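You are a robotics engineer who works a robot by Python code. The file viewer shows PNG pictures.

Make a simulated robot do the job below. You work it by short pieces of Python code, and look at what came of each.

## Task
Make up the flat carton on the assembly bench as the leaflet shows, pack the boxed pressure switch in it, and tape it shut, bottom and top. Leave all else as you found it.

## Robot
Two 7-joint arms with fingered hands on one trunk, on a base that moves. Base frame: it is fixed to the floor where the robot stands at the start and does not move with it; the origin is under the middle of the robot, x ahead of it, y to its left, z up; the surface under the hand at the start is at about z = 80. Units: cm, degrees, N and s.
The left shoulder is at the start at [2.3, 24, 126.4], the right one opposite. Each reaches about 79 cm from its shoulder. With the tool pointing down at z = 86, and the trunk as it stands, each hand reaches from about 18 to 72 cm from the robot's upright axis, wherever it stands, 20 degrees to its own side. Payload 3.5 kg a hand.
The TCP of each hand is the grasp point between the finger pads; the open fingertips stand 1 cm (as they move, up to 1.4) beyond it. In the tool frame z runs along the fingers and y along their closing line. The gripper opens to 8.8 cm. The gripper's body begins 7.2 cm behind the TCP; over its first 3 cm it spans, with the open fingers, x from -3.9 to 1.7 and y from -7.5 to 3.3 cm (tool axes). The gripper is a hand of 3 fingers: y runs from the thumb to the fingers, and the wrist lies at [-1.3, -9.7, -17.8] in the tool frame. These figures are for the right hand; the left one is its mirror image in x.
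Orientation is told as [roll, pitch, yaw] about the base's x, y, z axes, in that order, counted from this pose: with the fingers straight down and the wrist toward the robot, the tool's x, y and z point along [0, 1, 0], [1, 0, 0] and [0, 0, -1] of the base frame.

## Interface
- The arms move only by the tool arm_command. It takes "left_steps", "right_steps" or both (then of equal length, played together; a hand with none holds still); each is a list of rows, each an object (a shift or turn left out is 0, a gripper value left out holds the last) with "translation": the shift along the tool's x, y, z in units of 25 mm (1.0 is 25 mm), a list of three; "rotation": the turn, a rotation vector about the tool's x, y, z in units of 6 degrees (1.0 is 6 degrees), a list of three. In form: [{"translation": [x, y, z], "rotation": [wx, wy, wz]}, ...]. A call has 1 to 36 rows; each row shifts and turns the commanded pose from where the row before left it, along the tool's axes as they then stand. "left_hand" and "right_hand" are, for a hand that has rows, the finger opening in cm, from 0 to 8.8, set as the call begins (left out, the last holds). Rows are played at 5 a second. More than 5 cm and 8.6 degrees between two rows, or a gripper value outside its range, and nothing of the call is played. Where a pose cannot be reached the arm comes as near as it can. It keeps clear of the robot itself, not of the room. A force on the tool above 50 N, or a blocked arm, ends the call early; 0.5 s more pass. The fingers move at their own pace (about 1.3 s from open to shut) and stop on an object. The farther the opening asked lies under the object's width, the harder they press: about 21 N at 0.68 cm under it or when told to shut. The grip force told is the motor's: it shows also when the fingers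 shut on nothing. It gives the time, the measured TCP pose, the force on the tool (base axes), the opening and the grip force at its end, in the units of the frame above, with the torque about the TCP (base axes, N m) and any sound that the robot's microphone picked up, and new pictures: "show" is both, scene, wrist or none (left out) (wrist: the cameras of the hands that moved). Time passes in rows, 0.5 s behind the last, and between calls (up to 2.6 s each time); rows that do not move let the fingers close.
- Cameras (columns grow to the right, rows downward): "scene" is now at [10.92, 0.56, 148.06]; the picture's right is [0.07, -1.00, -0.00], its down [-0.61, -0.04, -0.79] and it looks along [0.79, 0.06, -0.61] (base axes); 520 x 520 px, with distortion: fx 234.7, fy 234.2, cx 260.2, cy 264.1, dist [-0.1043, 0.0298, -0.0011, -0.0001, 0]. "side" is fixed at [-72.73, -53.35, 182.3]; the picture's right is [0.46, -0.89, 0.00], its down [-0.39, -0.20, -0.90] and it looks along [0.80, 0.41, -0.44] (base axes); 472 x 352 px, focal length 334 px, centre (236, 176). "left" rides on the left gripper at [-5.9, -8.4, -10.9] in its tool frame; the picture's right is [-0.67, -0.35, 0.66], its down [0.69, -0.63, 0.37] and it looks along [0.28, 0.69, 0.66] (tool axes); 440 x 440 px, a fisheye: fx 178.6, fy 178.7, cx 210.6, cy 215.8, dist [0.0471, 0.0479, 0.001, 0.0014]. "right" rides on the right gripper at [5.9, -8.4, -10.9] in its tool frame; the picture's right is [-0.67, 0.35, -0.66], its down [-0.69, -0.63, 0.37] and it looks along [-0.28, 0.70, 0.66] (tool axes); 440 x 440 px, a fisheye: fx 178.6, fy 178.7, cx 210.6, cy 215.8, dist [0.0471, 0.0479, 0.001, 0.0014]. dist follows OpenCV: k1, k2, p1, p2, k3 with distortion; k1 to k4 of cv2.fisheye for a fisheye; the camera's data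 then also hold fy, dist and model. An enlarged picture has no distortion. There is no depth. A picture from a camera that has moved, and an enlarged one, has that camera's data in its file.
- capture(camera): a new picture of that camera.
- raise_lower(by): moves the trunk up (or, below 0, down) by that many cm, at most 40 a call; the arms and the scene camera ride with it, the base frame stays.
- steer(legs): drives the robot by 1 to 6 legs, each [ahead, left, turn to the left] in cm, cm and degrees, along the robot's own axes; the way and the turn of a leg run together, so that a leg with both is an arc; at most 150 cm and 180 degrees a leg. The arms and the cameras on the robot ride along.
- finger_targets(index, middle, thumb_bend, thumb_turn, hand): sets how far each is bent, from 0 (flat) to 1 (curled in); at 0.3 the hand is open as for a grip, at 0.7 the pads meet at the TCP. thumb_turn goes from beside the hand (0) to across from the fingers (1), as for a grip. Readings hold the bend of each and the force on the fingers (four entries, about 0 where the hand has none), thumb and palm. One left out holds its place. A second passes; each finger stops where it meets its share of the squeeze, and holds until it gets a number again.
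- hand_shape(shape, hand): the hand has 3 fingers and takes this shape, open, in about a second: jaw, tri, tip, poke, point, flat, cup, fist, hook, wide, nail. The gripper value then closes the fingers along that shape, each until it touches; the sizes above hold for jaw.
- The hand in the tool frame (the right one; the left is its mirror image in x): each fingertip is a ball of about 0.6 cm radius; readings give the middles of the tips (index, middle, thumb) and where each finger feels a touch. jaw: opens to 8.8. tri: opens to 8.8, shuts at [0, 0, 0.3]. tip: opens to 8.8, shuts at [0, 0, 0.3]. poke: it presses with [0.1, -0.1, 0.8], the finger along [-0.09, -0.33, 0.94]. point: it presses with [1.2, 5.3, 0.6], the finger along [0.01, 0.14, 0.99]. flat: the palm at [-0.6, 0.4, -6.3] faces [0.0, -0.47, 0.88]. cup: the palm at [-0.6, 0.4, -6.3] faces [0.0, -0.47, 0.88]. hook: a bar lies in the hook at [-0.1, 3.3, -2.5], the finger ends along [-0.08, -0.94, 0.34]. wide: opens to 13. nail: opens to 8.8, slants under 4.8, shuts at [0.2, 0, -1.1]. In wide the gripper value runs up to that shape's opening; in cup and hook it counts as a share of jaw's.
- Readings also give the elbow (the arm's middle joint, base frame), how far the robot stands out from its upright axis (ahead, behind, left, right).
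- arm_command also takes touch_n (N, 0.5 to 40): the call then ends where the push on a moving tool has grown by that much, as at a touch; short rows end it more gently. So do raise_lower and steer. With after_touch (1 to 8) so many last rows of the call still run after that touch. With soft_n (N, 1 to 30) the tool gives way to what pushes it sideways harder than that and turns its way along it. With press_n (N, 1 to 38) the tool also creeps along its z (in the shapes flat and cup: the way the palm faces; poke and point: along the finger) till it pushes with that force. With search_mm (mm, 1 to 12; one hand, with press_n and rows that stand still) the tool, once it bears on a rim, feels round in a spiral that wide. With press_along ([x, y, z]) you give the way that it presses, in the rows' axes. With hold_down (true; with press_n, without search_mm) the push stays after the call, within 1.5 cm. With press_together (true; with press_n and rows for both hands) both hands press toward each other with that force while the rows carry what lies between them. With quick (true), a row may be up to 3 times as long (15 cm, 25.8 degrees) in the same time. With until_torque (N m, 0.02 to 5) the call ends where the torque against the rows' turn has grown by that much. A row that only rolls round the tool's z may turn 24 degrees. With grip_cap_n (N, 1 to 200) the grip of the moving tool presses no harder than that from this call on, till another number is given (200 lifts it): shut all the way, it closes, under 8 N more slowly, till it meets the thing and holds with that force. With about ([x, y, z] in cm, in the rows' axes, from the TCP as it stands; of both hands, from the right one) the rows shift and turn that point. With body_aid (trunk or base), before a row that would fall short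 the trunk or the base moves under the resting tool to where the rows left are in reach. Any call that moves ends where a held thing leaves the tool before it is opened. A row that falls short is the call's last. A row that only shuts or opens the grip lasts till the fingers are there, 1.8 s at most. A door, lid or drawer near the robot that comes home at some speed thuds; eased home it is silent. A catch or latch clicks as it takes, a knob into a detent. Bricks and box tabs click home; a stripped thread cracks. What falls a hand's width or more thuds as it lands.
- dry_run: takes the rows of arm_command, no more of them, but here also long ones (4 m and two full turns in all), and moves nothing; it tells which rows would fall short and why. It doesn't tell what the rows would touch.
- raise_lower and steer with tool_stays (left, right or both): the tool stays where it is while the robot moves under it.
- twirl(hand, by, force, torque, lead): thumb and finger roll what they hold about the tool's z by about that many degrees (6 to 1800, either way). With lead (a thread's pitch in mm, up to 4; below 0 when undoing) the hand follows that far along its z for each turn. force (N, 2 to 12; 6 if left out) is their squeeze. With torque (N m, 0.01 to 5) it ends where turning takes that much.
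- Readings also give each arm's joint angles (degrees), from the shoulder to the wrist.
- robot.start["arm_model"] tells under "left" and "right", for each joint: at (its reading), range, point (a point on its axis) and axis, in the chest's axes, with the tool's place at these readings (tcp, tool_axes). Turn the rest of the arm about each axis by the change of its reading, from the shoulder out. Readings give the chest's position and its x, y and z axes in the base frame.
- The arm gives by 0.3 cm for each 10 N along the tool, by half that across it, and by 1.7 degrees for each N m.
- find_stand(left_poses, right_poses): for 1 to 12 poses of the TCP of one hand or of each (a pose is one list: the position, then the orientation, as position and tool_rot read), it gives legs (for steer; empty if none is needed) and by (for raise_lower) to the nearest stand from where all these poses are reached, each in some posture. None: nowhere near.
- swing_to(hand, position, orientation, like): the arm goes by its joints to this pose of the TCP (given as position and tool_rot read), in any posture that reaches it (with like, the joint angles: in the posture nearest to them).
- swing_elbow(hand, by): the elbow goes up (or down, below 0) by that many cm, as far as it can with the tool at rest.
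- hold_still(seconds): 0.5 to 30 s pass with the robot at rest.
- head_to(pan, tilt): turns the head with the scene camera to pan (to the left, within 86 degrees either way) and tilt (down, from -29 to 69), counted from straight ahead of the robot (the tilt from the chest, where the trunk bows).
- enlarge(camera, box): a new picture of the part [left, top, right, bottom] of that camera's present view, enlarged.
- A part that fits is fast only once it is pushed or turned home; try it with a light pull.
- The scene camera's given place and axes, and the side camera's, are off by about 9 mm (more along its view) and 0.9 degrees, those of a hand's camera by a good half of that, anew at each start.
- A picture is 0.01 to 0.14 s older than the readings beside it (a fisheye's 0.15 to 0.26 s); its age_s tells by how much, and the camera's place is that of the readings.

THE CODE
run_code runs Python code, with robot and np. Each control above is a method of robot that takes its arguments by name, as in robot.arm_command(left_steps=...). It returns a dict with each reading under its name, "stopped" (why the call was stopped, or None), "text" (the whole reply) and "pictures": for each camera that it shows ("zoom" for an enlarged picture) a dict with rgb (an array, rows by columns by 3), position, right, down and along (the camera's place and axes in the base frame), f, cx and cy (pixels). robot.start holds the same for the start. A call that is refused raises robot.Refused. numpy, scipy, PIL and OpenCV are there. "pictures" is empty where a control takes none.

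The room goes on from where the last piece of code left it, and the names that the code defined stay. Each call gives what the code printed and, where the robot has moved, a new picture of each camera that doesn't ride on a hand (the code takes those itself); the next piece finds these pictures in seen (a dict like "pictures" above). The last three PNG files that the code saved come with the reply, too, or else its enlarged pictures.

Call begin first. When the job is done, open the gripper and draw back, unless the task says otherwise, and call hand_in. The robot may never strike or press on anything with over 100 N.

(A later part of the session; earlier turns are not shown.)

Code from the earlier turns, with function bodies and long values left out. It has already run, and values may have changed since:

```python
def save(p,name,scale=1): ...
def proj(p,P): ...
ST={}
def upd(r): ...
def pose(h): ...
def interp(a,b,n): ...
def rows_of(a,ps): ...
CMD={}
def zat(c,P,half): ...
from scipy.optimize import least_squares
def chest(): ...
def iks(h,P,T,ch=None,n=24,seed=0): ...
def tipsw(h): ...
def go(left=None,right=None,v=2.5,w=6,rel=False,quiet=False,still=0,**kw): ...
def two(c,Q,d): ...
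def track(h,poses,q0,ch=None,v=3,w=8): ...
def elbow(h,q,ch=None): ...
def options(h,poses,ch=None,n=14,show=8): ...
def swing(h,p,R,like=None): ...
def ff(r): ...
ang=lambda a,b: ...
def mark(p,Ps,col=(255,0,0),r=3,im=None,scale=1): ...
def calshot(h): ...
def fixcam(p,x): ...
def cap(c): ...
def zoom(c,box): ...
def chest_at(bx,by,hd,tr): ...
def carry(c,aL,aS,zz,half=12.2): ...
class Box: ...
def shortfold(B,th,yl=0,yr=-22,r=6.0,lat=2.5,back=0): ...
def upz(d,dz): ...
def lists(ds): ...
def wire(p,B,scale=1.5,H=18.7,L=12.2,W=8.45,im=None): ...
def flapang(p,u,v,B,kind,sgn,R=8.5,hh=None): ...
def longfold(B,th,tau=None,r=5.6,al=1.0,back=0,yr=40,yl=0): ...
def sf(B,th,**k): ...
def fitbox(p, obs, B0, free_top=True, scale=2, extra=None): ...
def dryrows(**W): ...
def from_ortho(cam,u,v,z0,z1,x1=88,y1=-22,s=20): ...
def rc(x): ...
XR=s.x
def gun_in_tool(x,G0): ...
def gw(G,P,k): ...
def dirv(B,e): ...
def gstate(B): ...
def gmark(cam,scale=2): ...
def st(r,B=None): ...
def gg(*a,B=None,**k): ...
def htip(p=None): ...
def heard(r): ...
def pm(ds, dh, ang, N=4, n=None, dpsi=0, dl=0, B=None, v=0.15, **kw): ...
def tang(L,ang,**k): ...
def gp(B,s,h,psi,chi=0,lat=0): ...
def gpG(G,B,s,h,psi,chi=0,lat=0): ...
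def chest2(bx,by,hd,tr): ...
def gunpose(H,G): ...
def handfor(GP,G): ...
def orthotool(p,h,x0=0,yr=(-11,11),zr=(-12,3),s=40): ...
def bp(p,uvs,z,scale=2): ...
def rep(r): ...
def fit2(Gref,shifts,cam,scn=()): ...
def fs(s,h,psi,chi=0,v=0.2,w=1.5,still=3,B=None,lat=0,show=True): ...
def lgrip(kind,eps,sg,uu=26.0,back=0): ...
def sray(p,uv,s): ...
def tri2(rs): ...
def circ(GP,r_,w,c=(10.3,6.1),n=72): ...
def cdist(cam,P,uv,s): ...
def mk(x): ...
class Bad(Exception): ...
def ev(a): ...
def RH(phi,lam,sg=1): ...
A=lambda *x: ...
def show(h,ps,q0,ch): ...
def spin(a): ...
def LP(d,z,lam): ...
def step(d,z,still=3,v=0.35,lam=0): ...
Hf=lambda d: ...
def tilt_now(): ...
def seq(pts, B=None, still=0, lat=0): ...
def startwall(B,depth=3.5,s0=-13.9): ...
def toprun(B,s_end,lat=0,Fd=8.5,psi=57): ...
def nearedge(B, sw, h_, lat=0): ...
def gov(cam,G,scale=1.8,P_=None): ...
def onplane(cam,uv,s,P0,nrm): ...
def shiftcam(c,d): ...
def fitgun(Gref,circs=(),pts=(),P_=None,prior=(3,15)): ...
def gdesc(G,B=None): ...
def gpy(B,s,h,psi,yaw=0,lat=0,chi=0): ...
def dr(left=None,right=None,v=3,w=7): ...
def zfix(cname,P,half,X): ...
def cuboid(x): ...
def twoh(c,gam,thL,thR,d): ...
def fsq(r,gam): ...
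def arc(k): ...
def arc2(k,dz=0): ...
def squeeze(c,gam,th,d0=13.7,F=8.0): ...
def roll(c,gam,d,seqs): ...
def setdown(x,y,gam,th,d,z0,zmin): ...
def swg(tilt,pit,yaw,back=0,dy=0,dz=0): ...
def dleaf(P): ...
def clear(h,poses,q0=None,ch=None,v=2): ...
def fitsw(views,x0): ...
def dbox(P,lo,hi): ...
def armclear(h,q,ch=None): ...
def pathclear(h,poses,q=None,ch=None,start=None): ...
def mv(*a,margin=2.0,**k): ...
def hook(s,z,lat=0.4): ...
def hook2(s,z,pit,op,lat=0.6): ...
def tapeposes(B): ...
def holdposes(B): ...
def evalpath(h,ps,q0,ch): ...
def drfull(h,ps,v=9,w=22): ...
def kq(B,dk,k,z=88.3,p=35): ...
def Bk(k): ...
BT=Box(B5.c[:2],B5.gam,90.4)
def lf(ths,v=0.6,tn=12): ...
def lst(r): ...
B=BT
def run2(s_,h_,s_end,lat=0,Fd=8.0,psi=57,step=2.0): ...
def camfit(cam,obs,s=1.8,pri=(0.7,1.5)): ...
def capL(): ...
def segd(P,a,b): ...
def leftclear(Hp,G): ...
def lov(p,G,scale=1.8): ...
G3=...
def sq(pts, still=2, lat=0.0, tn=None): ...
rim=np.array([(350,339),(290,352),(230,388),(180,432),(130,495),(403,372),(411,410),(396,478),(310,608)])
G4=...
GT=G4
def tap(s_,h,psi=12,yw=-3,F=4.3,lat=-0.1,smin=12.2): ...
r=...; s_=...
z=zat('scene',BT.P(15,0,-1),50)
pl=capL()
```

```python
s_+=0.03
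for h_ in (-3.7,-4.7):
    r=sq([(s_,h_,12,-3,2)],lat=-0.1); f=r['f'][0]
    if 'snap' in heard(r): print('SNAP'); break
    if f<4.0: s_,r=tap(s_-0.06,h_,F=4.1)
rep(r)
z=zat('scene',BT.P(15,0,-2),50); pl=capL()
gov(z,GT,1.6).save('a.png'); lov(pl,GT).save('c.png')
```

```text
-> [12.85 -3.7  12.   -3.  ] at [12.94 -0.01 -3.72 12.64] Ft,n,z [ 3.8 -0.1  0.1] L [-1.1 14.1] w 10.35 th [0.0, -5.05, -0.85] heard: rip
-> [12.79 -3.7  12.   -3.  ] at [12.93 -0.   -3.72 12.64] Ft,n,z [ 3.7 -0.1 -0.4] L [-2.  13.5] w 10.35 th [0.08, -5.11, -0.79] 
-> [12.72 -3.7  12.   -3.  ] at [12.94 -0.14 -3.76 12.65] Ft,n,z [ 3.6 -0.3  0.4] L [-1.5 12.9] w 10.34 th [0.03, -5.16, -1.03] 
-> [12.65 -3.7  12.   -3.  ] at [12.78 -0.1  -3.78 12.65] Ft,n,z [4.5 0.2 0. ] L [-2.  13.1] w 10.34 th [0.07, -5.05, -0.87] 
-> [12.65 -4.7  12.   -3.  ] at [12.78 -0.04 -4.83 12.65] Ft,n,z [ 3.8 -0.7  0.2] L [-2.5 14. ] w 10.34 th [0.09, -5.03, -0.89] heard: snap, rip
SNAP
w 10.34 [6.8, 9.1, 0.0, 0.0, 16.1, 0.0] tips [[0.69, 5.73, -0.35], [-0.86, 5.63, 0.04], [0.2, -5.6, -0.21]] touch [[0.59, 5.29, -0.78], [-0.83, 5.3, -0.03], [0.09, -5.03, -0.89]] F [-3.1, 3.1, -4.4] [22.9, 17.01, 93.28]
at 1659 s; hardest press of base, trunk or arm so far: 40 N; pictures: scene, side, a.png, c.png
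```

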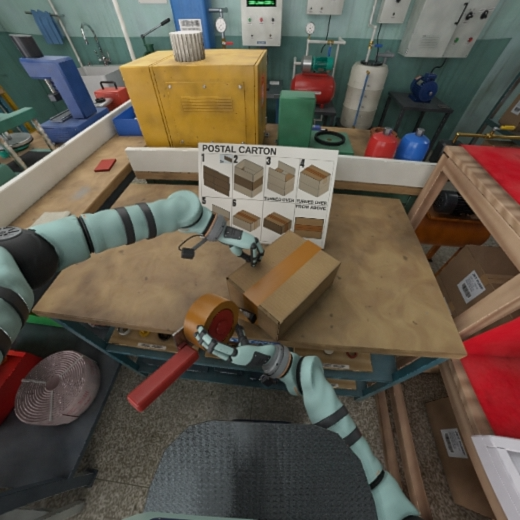

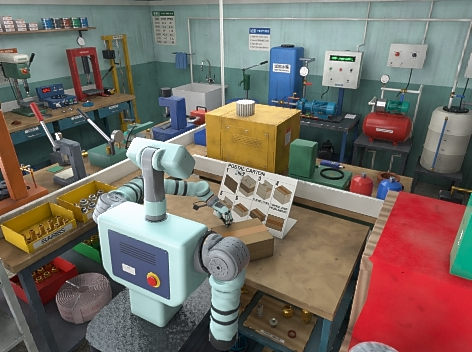

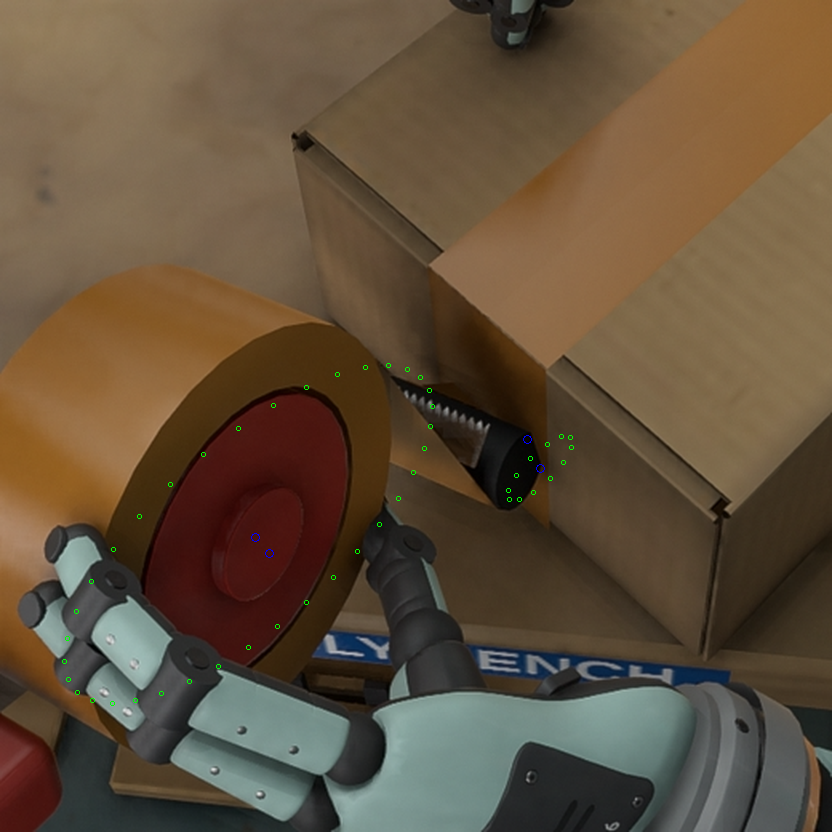

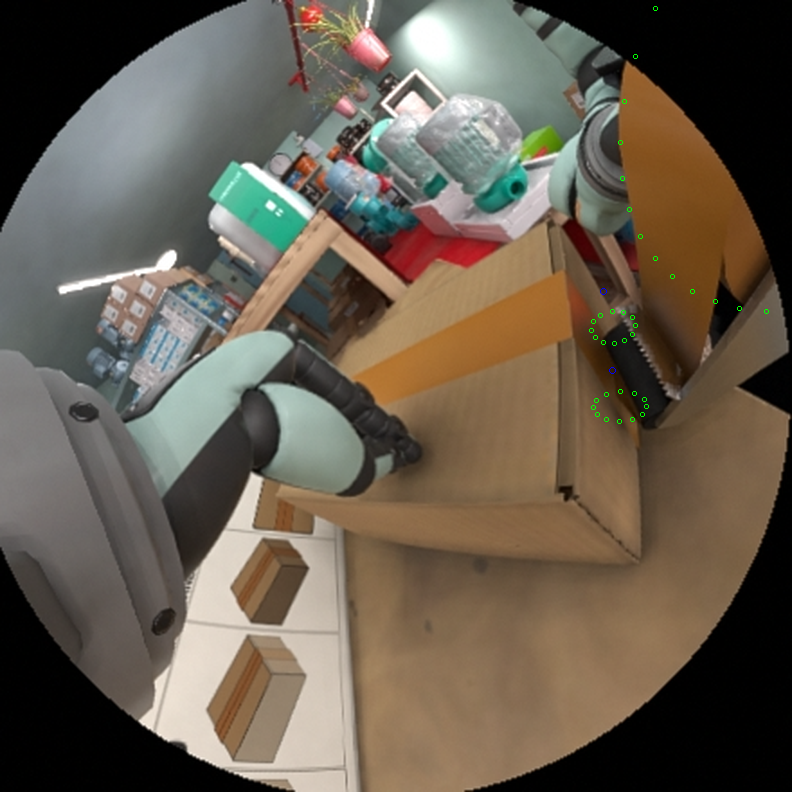

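```python
r=sq([(13.5,-4.7,12,-3,2),(14.6,-4.7,14,-3,2)],lat=-0.1); rep(r)
z=zat('scene',BT.P(13,0,-3),36); pl=capL()
im=mark(z,[B.P(12.1,l,-h) for l in(-2.9,2.9) for h in range(0,11)],scale=1.7,r=2,col=(255,0,0)); im.save('a.png')
zl=zat('left',BT.P(13,0,-3),55); save(zl,'c.png',1.6)
```

```text
-> [14.6 -4.7 14.  -3. ] at [14.61 -0.27 -4.55 13.65] Ft,n,z [ 0.2 -0.1  0.2] L [-0.8 14. ] w 10.34 th [0.03, -5.2, -1.02] 
w 10.34 [7.4, 7.9, 0.1, 0.0, 18.0, 0.1] tips [[0.47, 5.57, -0.18], [-0.83, 5.58, 0.0], [0.04, -5.67, -0.22]] touch [[0.46, 5.18, -0.57], [-0.79, 5.3, 0.04], [0.03, -5.2, -1.02]] F [0.4, -0.1, -4.1] [21.5, 17.99, 93.72]
at 1660 s; hardest press of base, trunk or arm so far: 40 N; pictures: scene, side, a.png, c.png
```

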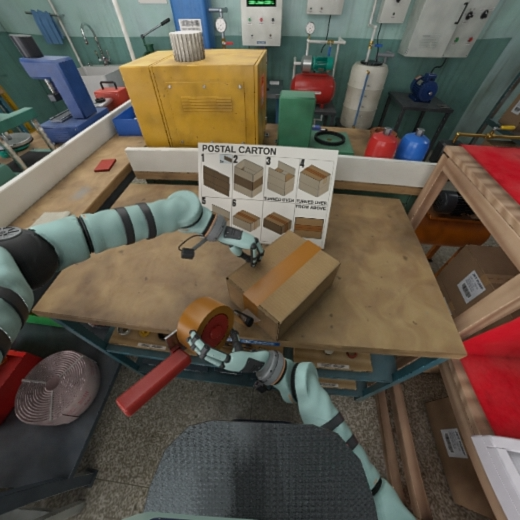

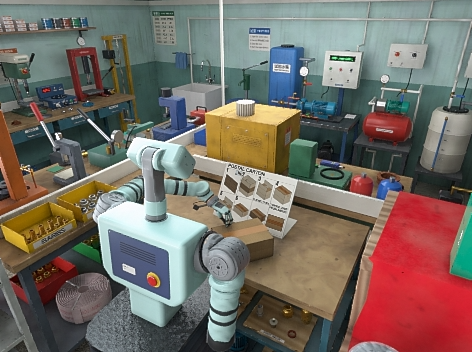

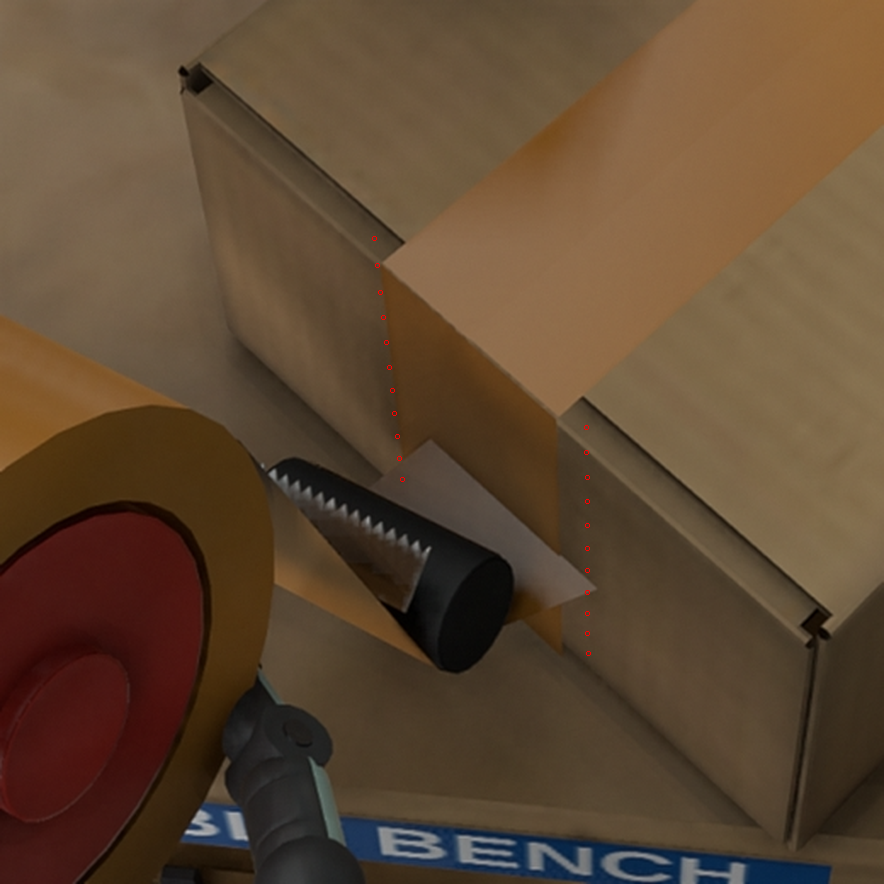

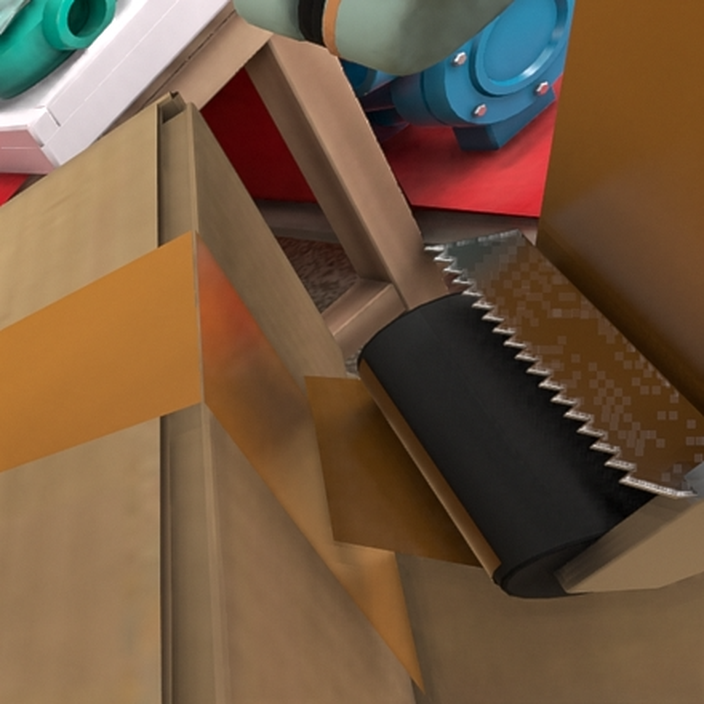

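```python
G5=fitgun(G4,circs=[(z,np.array([(165,405),(90,420),(30,455),(250,455),(272,540),(258,660)]),1.7,4)],pts=[(z,'roller',np.array([476,614]),1.7,3),(z,'btip',np.array([430,550]),1.7,4),(z,np.array([1.07,2.47,2.6]),np.array([270,470]),1.7,5),(z,'knob',np.array([68,738]),1.7,5)],prior=(1,10)); gdesc(G4); gdesc(G5)
GT=G5
cut=False
for p in [(14.0,-5.0,22,0,4),(13.8,-5.0,32,0,3),(13.65,-5.0,40,0,3),(13.55,-5.0,46,0,2)]:
    r=sq([p],lat=-0.2)
    if 'snap' in heard(r): cut=True; break
    if r['f'][0]>2.5: break
z=zat('scene',BT.P(13,0,-1),45); gov(z,GT,1.6).save('a.png'); pl=capL(); lov(pl,GT).save('c.png')
```

```text
dx [ 2.02 -2.41  0.94 17.88  8.87 -0.4 ] res [ 1.4  0.2  1.   1.3  0.4  0.9  1.7  0.5  2.1  1.7 -5.3 -3.1  0.3 -2.2]
roller [14.61 -0.27 -4.55] ends [14.77 -2.91 -4.56] [14.45  2.38 -4.54] psi 13.7 w(t,n,z) [-0.06  1.    0.  ] roll in tool [-0.56  0.05  1.72] w in tool [ 0.01 -0.04  1.  ]
roller [14.42  0.79 -7.65] ends [14.   -1.73 -6.96] [14.85  3.32 -8.33] psi 14.5 w(t,n,z) [ 0.16  0.95 -0.26] roll in tool [ 1.6  -2.38  2.95] w in tool [ 0.35 -0.08  0.93]
-> [14. -5. 22.  0.] at [13.98 -0.21 -5.16 22.24] Ft,n,z [-0.5 -0.8  0.6] L [-0.7 14. ] w 10.33 th [0.04, -5.19, -0.91] 
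Traceback (most recent call last):
  File "code331", line 5, in <module>
    r=sq([p],lat=-0.2)
  File "code324", line 11, in sq
    if r['bad']: CMD.clear(); raise Bad(r['stopped'] or 'short')
                              ^^^^^^^^^^^^^^^^^^^^^^^^^^^^^^^^^^
Bad: short
at 1662 s; hardest press of base, trunk or arm so far: 40 N; pictures: scene, side
```

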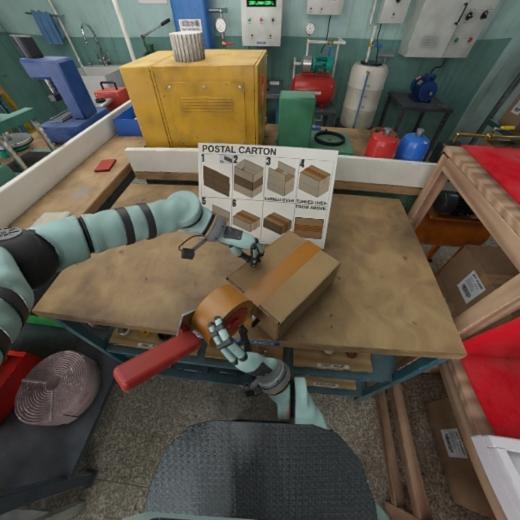

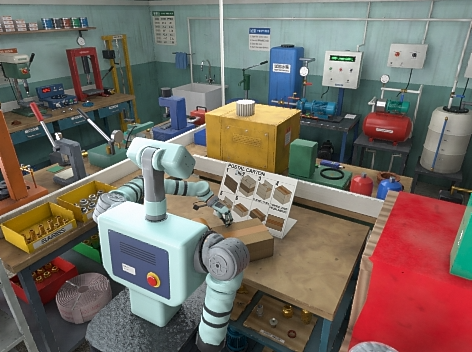

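```python
print(ST['text'][:500]); rep(ST); print(np.round(ST['right_joint angles']),ST['right_elbow'],heard(ST)); gdesc(G4); gdesc(G5)
z=zat('scene',BT.P(17,0,0),55); pl=capL(); pr=cap('right')
gov(z,G4,1.6).save('a.png'); lov(pl,G4).save('c.png'); gov(pr,G4).save('b.png')
```

```text
t: 1662.2
left_position: [41.28, 11.06, 91.32]
left_tool_rot: [0.1, -18.3, -94.3]
left_force: [-0.9, -2.1, 13.6]
left_moment: [-0.02, -0.14, -0.04]
left_gripper_width: 0.0
left_finger_force: 21.1
left_shape: jaw
left_bend: [0.72, 0.71, 0.73, 1.0]
left_finger forces: [0.0, 0.0, 0.0, 0.0, 0.0, 0.0]
left_fingertips: [[-0.49, -0.19, 0.18], [0.86, 0.12, 0.21], [0.12, 0.15, -0.04]]
left_joint angles: [74.5, 42.9, -78.7, 72.6, 155.5, -55.1, -65.0]
left_elbow: [22.36, 43.16, 113.46]
right_position: [21.
w 10.33 [7.2, 7.9, 0.0, 0.1, 18.3, 0.0] tips [[0.47, 5.57, -0.18], [-0.9, 5.61, 0.04], [0.06, -5.72, -0.23]] touch [[0.56, 5.14, -0.62], [-0.82, 5.19, 0.0], [0.1, -5.2, -0.97]] F [0.1, 0.3, -4.1] [21.95, 14.47, 97.47]
[ -10.   -4.  -34.   99.  164.  -61. -171.] [-13.01, -12.54, 88.91] 
roller [13.7  -1.97 -2.39] ends [14.43 -4.45 -2.94] [12.96  0.52 -1.84] psi 29.3 w(t,n,z) [-0.28  0.94  0.21] roll in tool [-0.56  0.05  1.72] w in tool [ 0.01 -0.04  1.  ]
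roller [13.94 -0.17 -5.12] ends [13.94 -2.82 -5.14] [13.93  2.48 -5.1 ] psi 27.5 w(t,n,z) [-0.    1.    0.01] roll in tool [ 1.6  -2.38  2.95] w in tool [ 0.35 -0.08  0.93]
at 1662 s; hardest press of base, trunk or arm so far: 40 N; pictures: a.png, c.png, b.png
```

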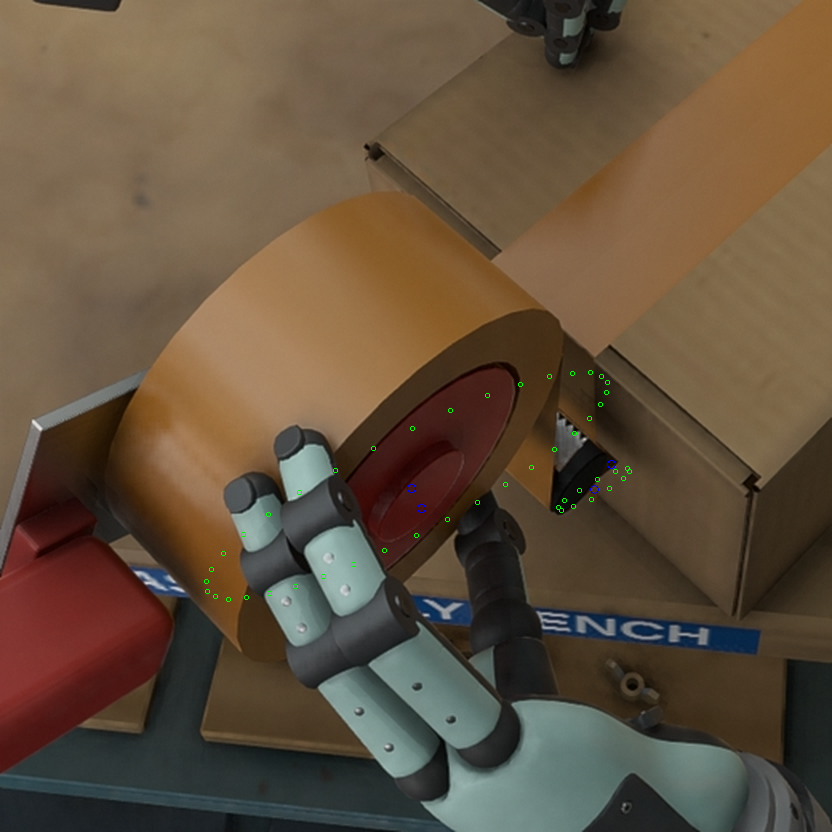

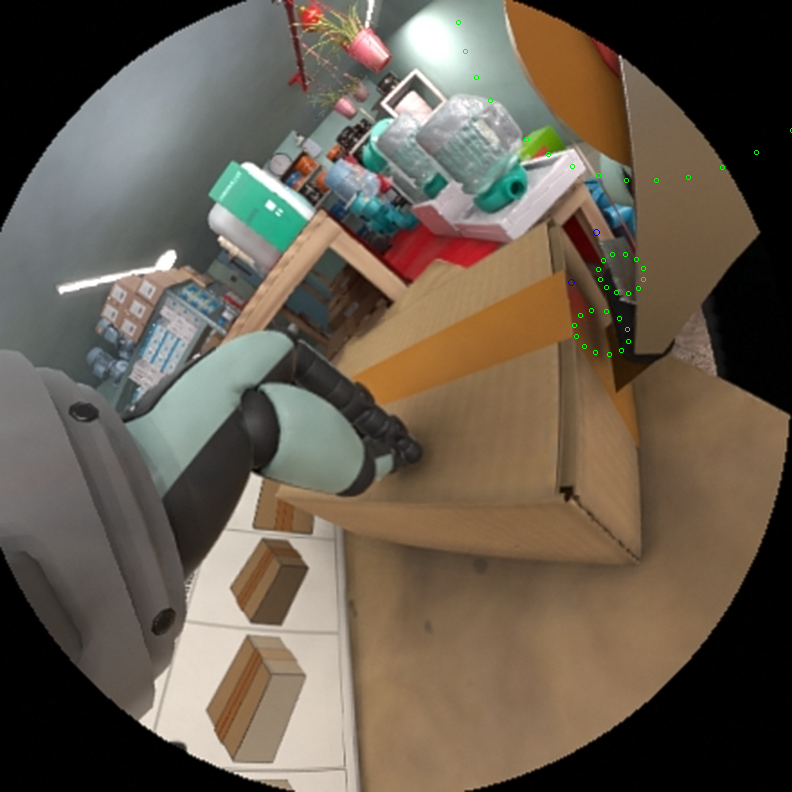

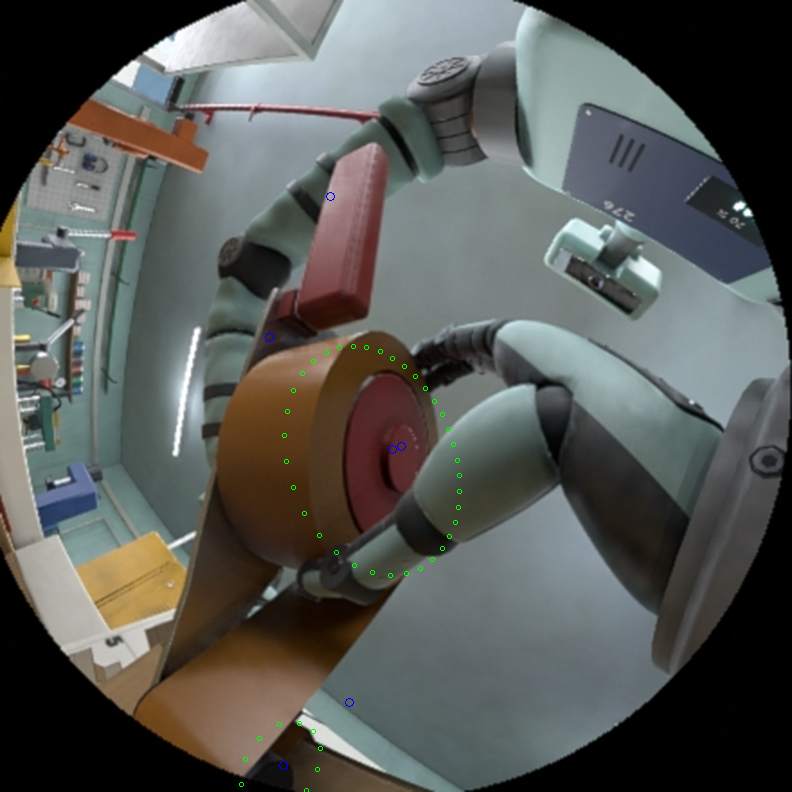

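```python
def fitgun2(Gref,circs=(),pts=(),prior=(1.5,20)):
    P_=pose('right')
    def f(x):
        G=gun_in_tool(x,Gref); GP=gunpose(P_,G); e=[]
        for cam,uv,s_,sg,w0 in circs: e.append(cdist(cam,circ(GP,5.35,w0),uv,s_)/sg)
        for cam,k,uv,s_,sg in pts: e.append((((proj(cam,gw(G,P_,k))[0]+.5)*s_-.5)-np.array(uv))/sg)
        c=G[0]+G[1]@[10.3,6.1,0]; w=G[1][:,2]; a=c+w*((-0.4-c[2])/w[2])
        return np.r_[np.concatenate(e),(a[1]-0.05)/0.15,(a[0]+0.1)/0.4,x[:3]/prior[0],x[3:]/prior[1]]
    s=least_squares(f,np.zeros(6)); print('dx',np.round(s.x,2),'res',np.round(s.fun[:-6],1)); return gun_in_tool(s.x,Gref)
prx=fixcam(pr,XR)
G6=fitgun2(G4,circs=[(z,np.array([(535,309),(558,325),(563,350),(490,322),(430,365),(380,415),(240,650),(262,661)]),1.6,3,-2.45),
  (prx,np.array([(308,430),(311,385),(335,342),(370,331),(405,350),(312,490)]),1.8,5,-2.45),
  (pl,np.array([(505,0),(512,45),(540,100),(580,140),(630,166)]),1.8,8,2.45)],
  pts=[(z,'roller',(588,487),1.6,3),(z,'btip',(587,445),1.6,4),(prx,'hend',(372,148),1.8,10),(prx,'knob',(404,452),1.8,6)])
gdesc(G6); gov(z,G6,1.6).save('a.png'); lov(pl,G6).save('c.png'); gov(prx,G6).save('b.png')
```

```text
dx [ 1.16 -0.    0.07 17.18 11.6   0.98] res [ 1.2  0.3  0.1  1.   0.3  1.8  0.9  0.7  0.5  0.9  0.8  0.7  0.3  1.2  0.6  0.   0.1  0.1  0.5 -1.1 -0.4  1.4  0.1  0.7 -0.2  0.1 -0.2  0.5 -0.8]
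roller [14.64 -1.49 -2.88] ends [14.55 -4.13 -2.99] [14.74  1.16 -2.76] psi 28.3 w(t,n,z) [0.04 1.   0.04] roll in tool [0.36 0.07 1.58] w in tool [ 0.37 -0.03  0.93]
at 1662 s; hardest press of base, trunk or arm so far: 40 N; pictures: a.png, c.png, b.png
```

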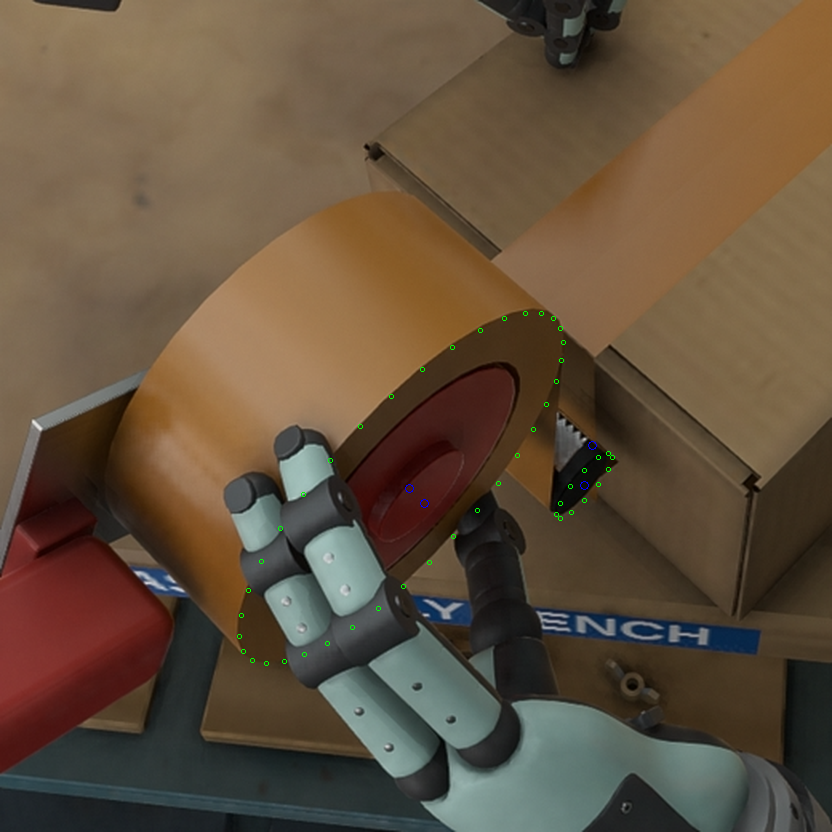

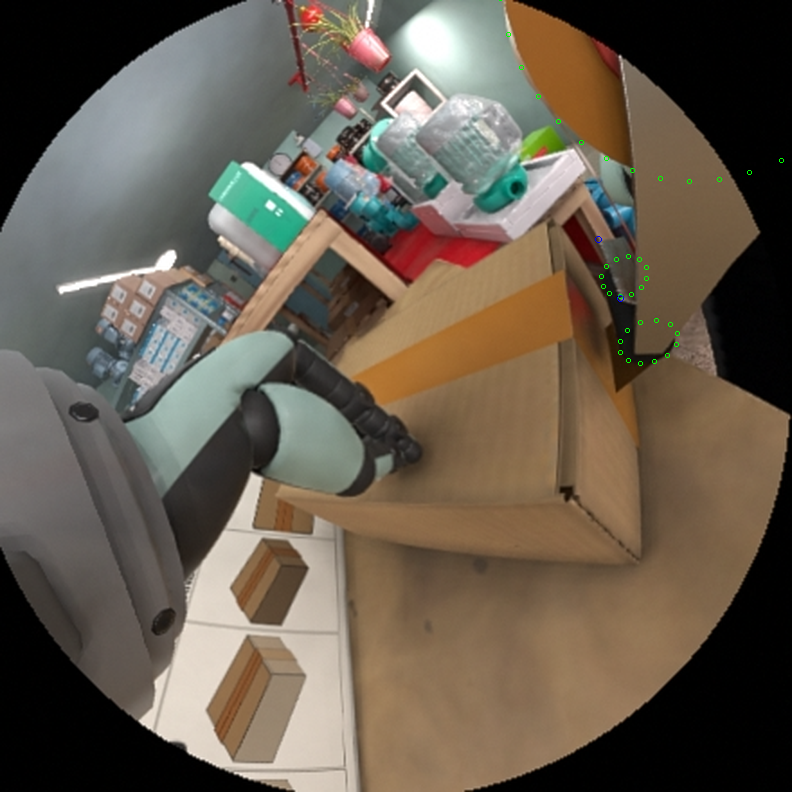

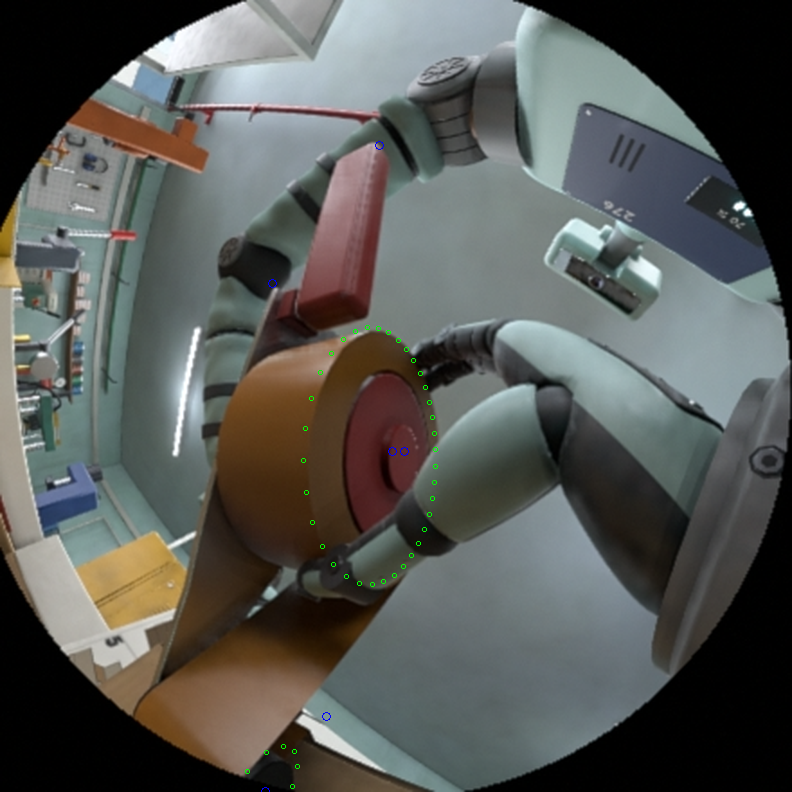

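```python
GT=G6
for yw,chi in((0,0),(6,0),(10,0),(10,-8),(10,8),(15,0),(15,8),(5,10)):
    P_=[gpy(B,14.3,-4.2,30,yw,-1.0,chi),gpy(B,13.9,-4.9,42,yw,-0.8,chi),gpy(B,13.8,-4.9,52,yw,-0.8,chi),gpy(B,13.8,-4.9,60,yw,-0.8,chi)]
    b,q=pathclear('right',P_); print(yw,chi,drfull('right',P_,2,6)[1][:110],b[:2],np.round(q),[leftclear(p,GT)[0] for p in P_])
```

```text
0 0 right hand would fall short: row 1, 2, 3, 4, 5, 6, 7 (row 1: the arm would meet the robot's body; short by 1.7 (6.2, 'bench') [ -16.  -16.  -26.  101.  161.  -47. -152.] [np.float64(7.1), np.float64(7.3), np.float64(8.6), np.float64(8.2)]
6 0 right hand would fall short: row 3, 4, 5, 6, 7 (row 3: the arm would meet the robot's body; short by 0.6 cm an (np.float64(5.3), 'bench') [ -12.  -11.  -26.  102.  161.  -45. -147.] [np.float64(8.1), np.float64(8.2), np.float64(8.7), np.float64(8.7)]
10 0 right hand would fall short: row 7, 8 (row 7: the arm would meet the robot's body; short by 0.4 cm and 2.0 deg (np.float64(4.6), 'bench') [ -10.   -8.  -26.  102.  161.  -44. -143.] [np.float64(8.9), np.float64(8.2), np.float64(8.6), np.float64(8.9)]
10 -8 right hand would fall short: row 1, 2, 3, 4, 5, 6, 7, 8 (row 1: the arm would meet the robot's body; short by  (np.float64(3.4), 'bench') [ -13.  -17.  -18.   97.  160.  -63. -130.] [np.float64(10.2), np.float64(10.4), np.float64(10.7), np.float64(11.1)]
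10 8 every row is in reach (np.float64(6.2), 'bench') [  -6.   -2.  -31.  107.  161.  -27. -152.] [np.float64(6.9), np.float64(6.1), np.float64(6.3), np.float64(6.5)]
15 0 every row is in reach (np.float64(3.7), 'bench') [  -7.   -4.  -26.  102.  161.  -44. -137.] [np.float64(9.3), np.float64(8.2), np.float64(8.4), np.float64(8.7)]
15 8 every row is in reach (np.float64(5.4), 'bench') [  -3.    2.  -31.  107.  161.  -28. -146.] [np.float64(7.3), np.float64(6.1), np.float64(6.3), np.float64(6.3)]
5 10 right hand would fall short: row 9 (row 9: the arm would meet the robot's body; short by 0.3 cm and 1.0 degree (np.float64(6.9), 'bench') [  -9.   -7.  -31.  107.  157.  -24. -156.] [np.float64(6.0), np.float64(5.6), np.float64(5.6), np.float64(5.8)]
at 1662 s; hardest press of base, trunk or arm so far: 40 N; pictures: scene, side
```

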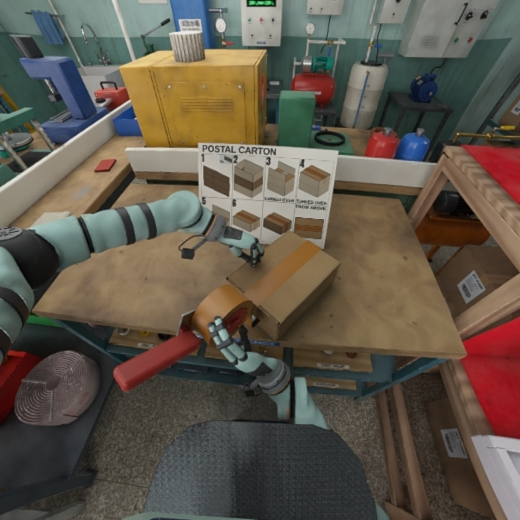

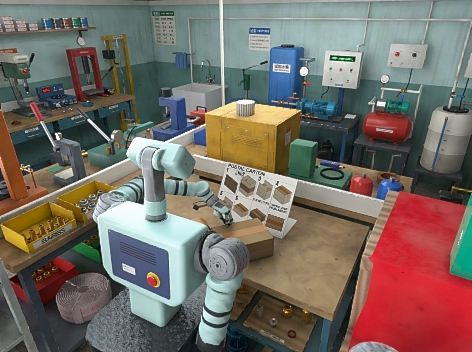

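```python
def sq2(s,h,psi,yw,lat,chi,n=2,still=2):
    cur=CMD.get('right') or pose('right'); b=gpy(B,s,h,psi,yw,lat,chi); rows=rows_of(cur,interp(cur,b,n))
    d=robot.dry_run(right_steps=rows)['text']
    if 'every row' not in d: raise Bad(d[:200])
    r=upd(robot.arm_command(right_steps=rows+[{}]*still))
    if r['stopped'] or 'out of reach' in r['text']: CMD.clear(); raise Bad(r['stopped'] or 'short')
    CMD['right']=b; F=np.array(r.get('right_mean force',r['right_force']))+[0,0,4.3]; r['f']=np.array([F@B.t,F[2]])
    print('->',(s,h,psi),'at',np.round(gstate(B),2),'Ft,n,z',np.round([F@B.t,F@B.n,F[2]],1),'w',r['right_gripper_width'],r.get('right_touch'),heard(r)); return r
CMD.clear(); cut=False
for p,n in [((14.6,-3.8,31),3),((14.3,-4.9,41),3),((14.15,-4.9,48),2),((14.1,-4.9,53),1),((14.05,-4.9,57),1),((13.9,-4.9,59),1),((13.7,-4.9,60),1)]:
    r=sq2(*p,12,-0.8,7,n)
    if 'snap' in heard(r): cut=True; break
    if r['f'][0]>2.5: break
print(cut)
z=zat('scene',BT.P(14,0,0),50); gov(z,GT,1.6).save('a.png'); pl=capL(); lov(pl,GT).save('c.png')
```

```text
-> (14.6, -3.8, 31) at [14.45 -0.93 -3.77 30.85] Ft,n,z [0.1 0.2 0.1] w 10.33 [[0.61, 5.24, -0.66], [-0.87, 5.28, -0.04], [-0.04, -5.16, -0.79]] 
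-> (14.3, -4.9, 41) at [14.27 -0.75 -4.93 40.92] Ft,n,z [-0.4  0.2  0.1] w 10.33 [[0.42, 5.21, -0.55], [-0.91, 5.38, -0.01], [-0.03, -5.16, -0.85]] 
-> (14.15, -4.9, 48) at [14.08 -0.9  -4.85 47.59] Ft,n,z [ 0.1 -0.3  0.5] w 10.33 [[0.43, 5.23, -0.51], [-0.91, 5.27, -0.08], [0.01, -5.23, -0.95]] 
-> (14.1, -4.9, 53) at [14.09 -0.86 -4.85 52.55] Ft,n,z [1.3 0.4 0.5] w 10.38 [[0.37, 5.21, -0.6], [-0.9, 5.31, -0.04], [0.09, -5.16, -0.91]] 
-> (14.05, -4.9, 57) at [14.21 -0.73 -4.93 56.78] Ft,n,z [ 3.2 -0.5  1. ] w 10.43 [[0.45, 5.22, -0.65], [-0.96, 5.24, -0.09], [0.12, -5.2, -0.93]] heard: snap
True
at 1667 s; hardest press of base, trunk or arm so far: 40 N; pictures: scene, side, a.png, c.png
```

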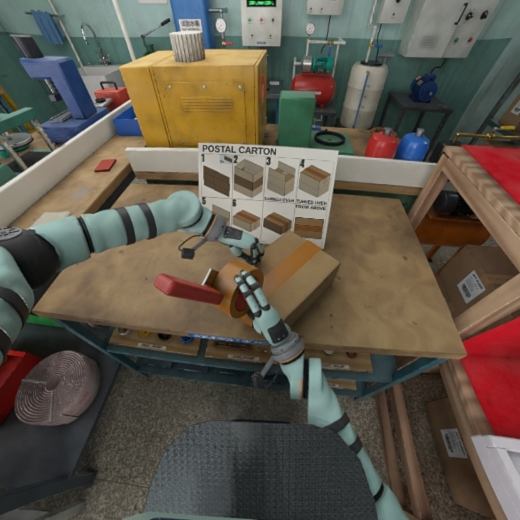

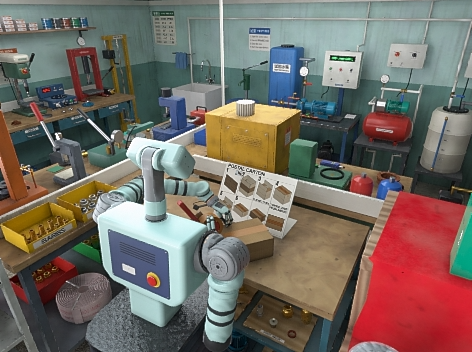

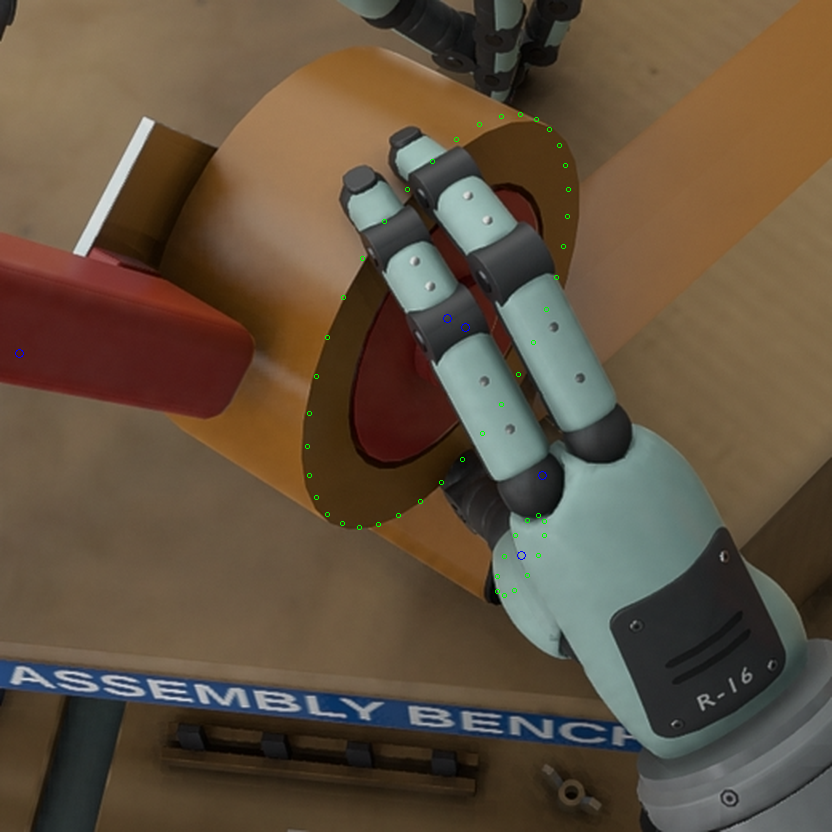

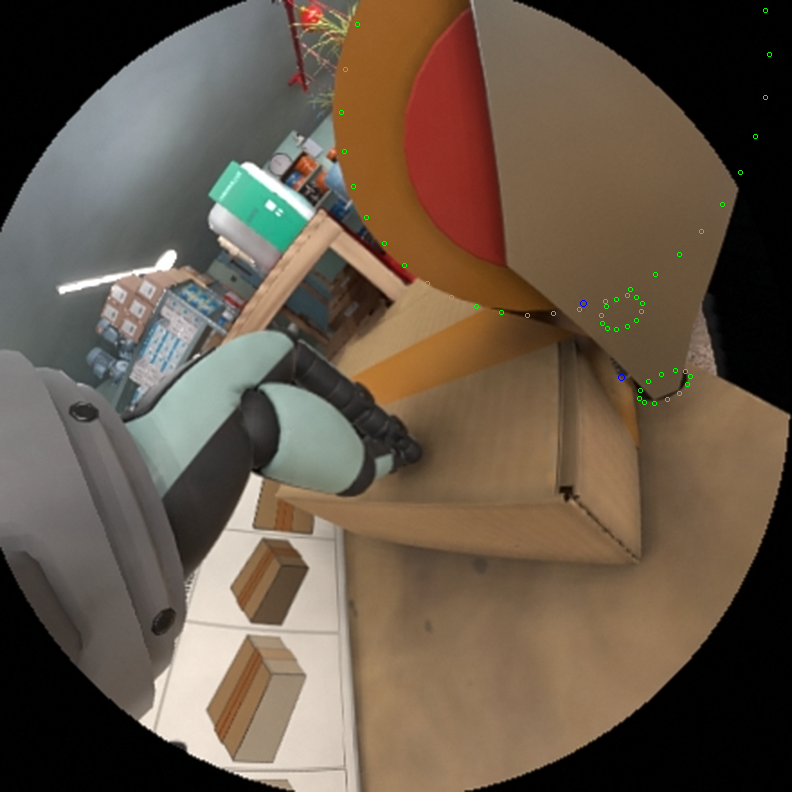

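```python
r=sq2(15.6,-4.6,55,14,-0.8,7,2,1)
r=sq2(16.3,0,56,18,-1.5,5,4,1)
r=sq2(15.5,5,57,20,-3,3,4,1)
r=sq2(8,7,57,21,-6,0,6,1)
r=sq2(-2,7,57,21,-8,0,6,1)
z=zat('scene',BT.P(9,0,-3),45); save(z,'a.png',1.7); pl=capL(); save(pl,'c.png',1.8); pr=cap('right'); gov(fixcam(pr,XR),GT).save('b.png')
```

```text
-> (15.6, -4.6, 55) at [15.4  -0.79 -4.47 54.25] Ft,n,z [-0.2  0.6  0.6] w 10.41 [[0.5, 5.17, -0.69], [-0.75, 5.23, -0.09], [-0.22, -5.14, -0.95]] 
-> (16.3, 0, 56) at [16.15 -1.56  0.09 56.13] Ft,n,z [-0.2 -0.4 -0.1] w 10.36 [[0.39, 5.16, -0.73], [-0.91, 5.31, -0.05], [0.04, -5.14, -0.91]] 
-> (15.5, 5, 57) at [15.35 -3.03  5.01 57.92] Ft,n,z [-0.7  0.1  0.4] w 10.35 [[0.39, 5.28, -0.72], [-0.88, 5.32, -0.03], [0.01, -5.29, -0.93]] 
-> (8, 7, 57) at [ 7.93 -5.99  7.11 58.6 ] Ft,n,z [-0.3  0.1  0.3] w 10.35 [[0.37, 5.18, -0.66], [-0.9, 5.35, -0.1], [-0.02, -5.16, -0.92]] 
-> (-2, 7, 57) at [-1.99 -8.19  7.   58.67] Ft,n,z [ 0.9 -0.3  0.3] w 10.45 [[0.41, 5.3, -0.56], [-0.97, 5.26, -0.09], [-0.08, -5.17, -0.87]]
at 1675 s; hardest press of base, trunk or arm so far: 40 N; pictures: scene, side, a.png, c.png, b.png
```

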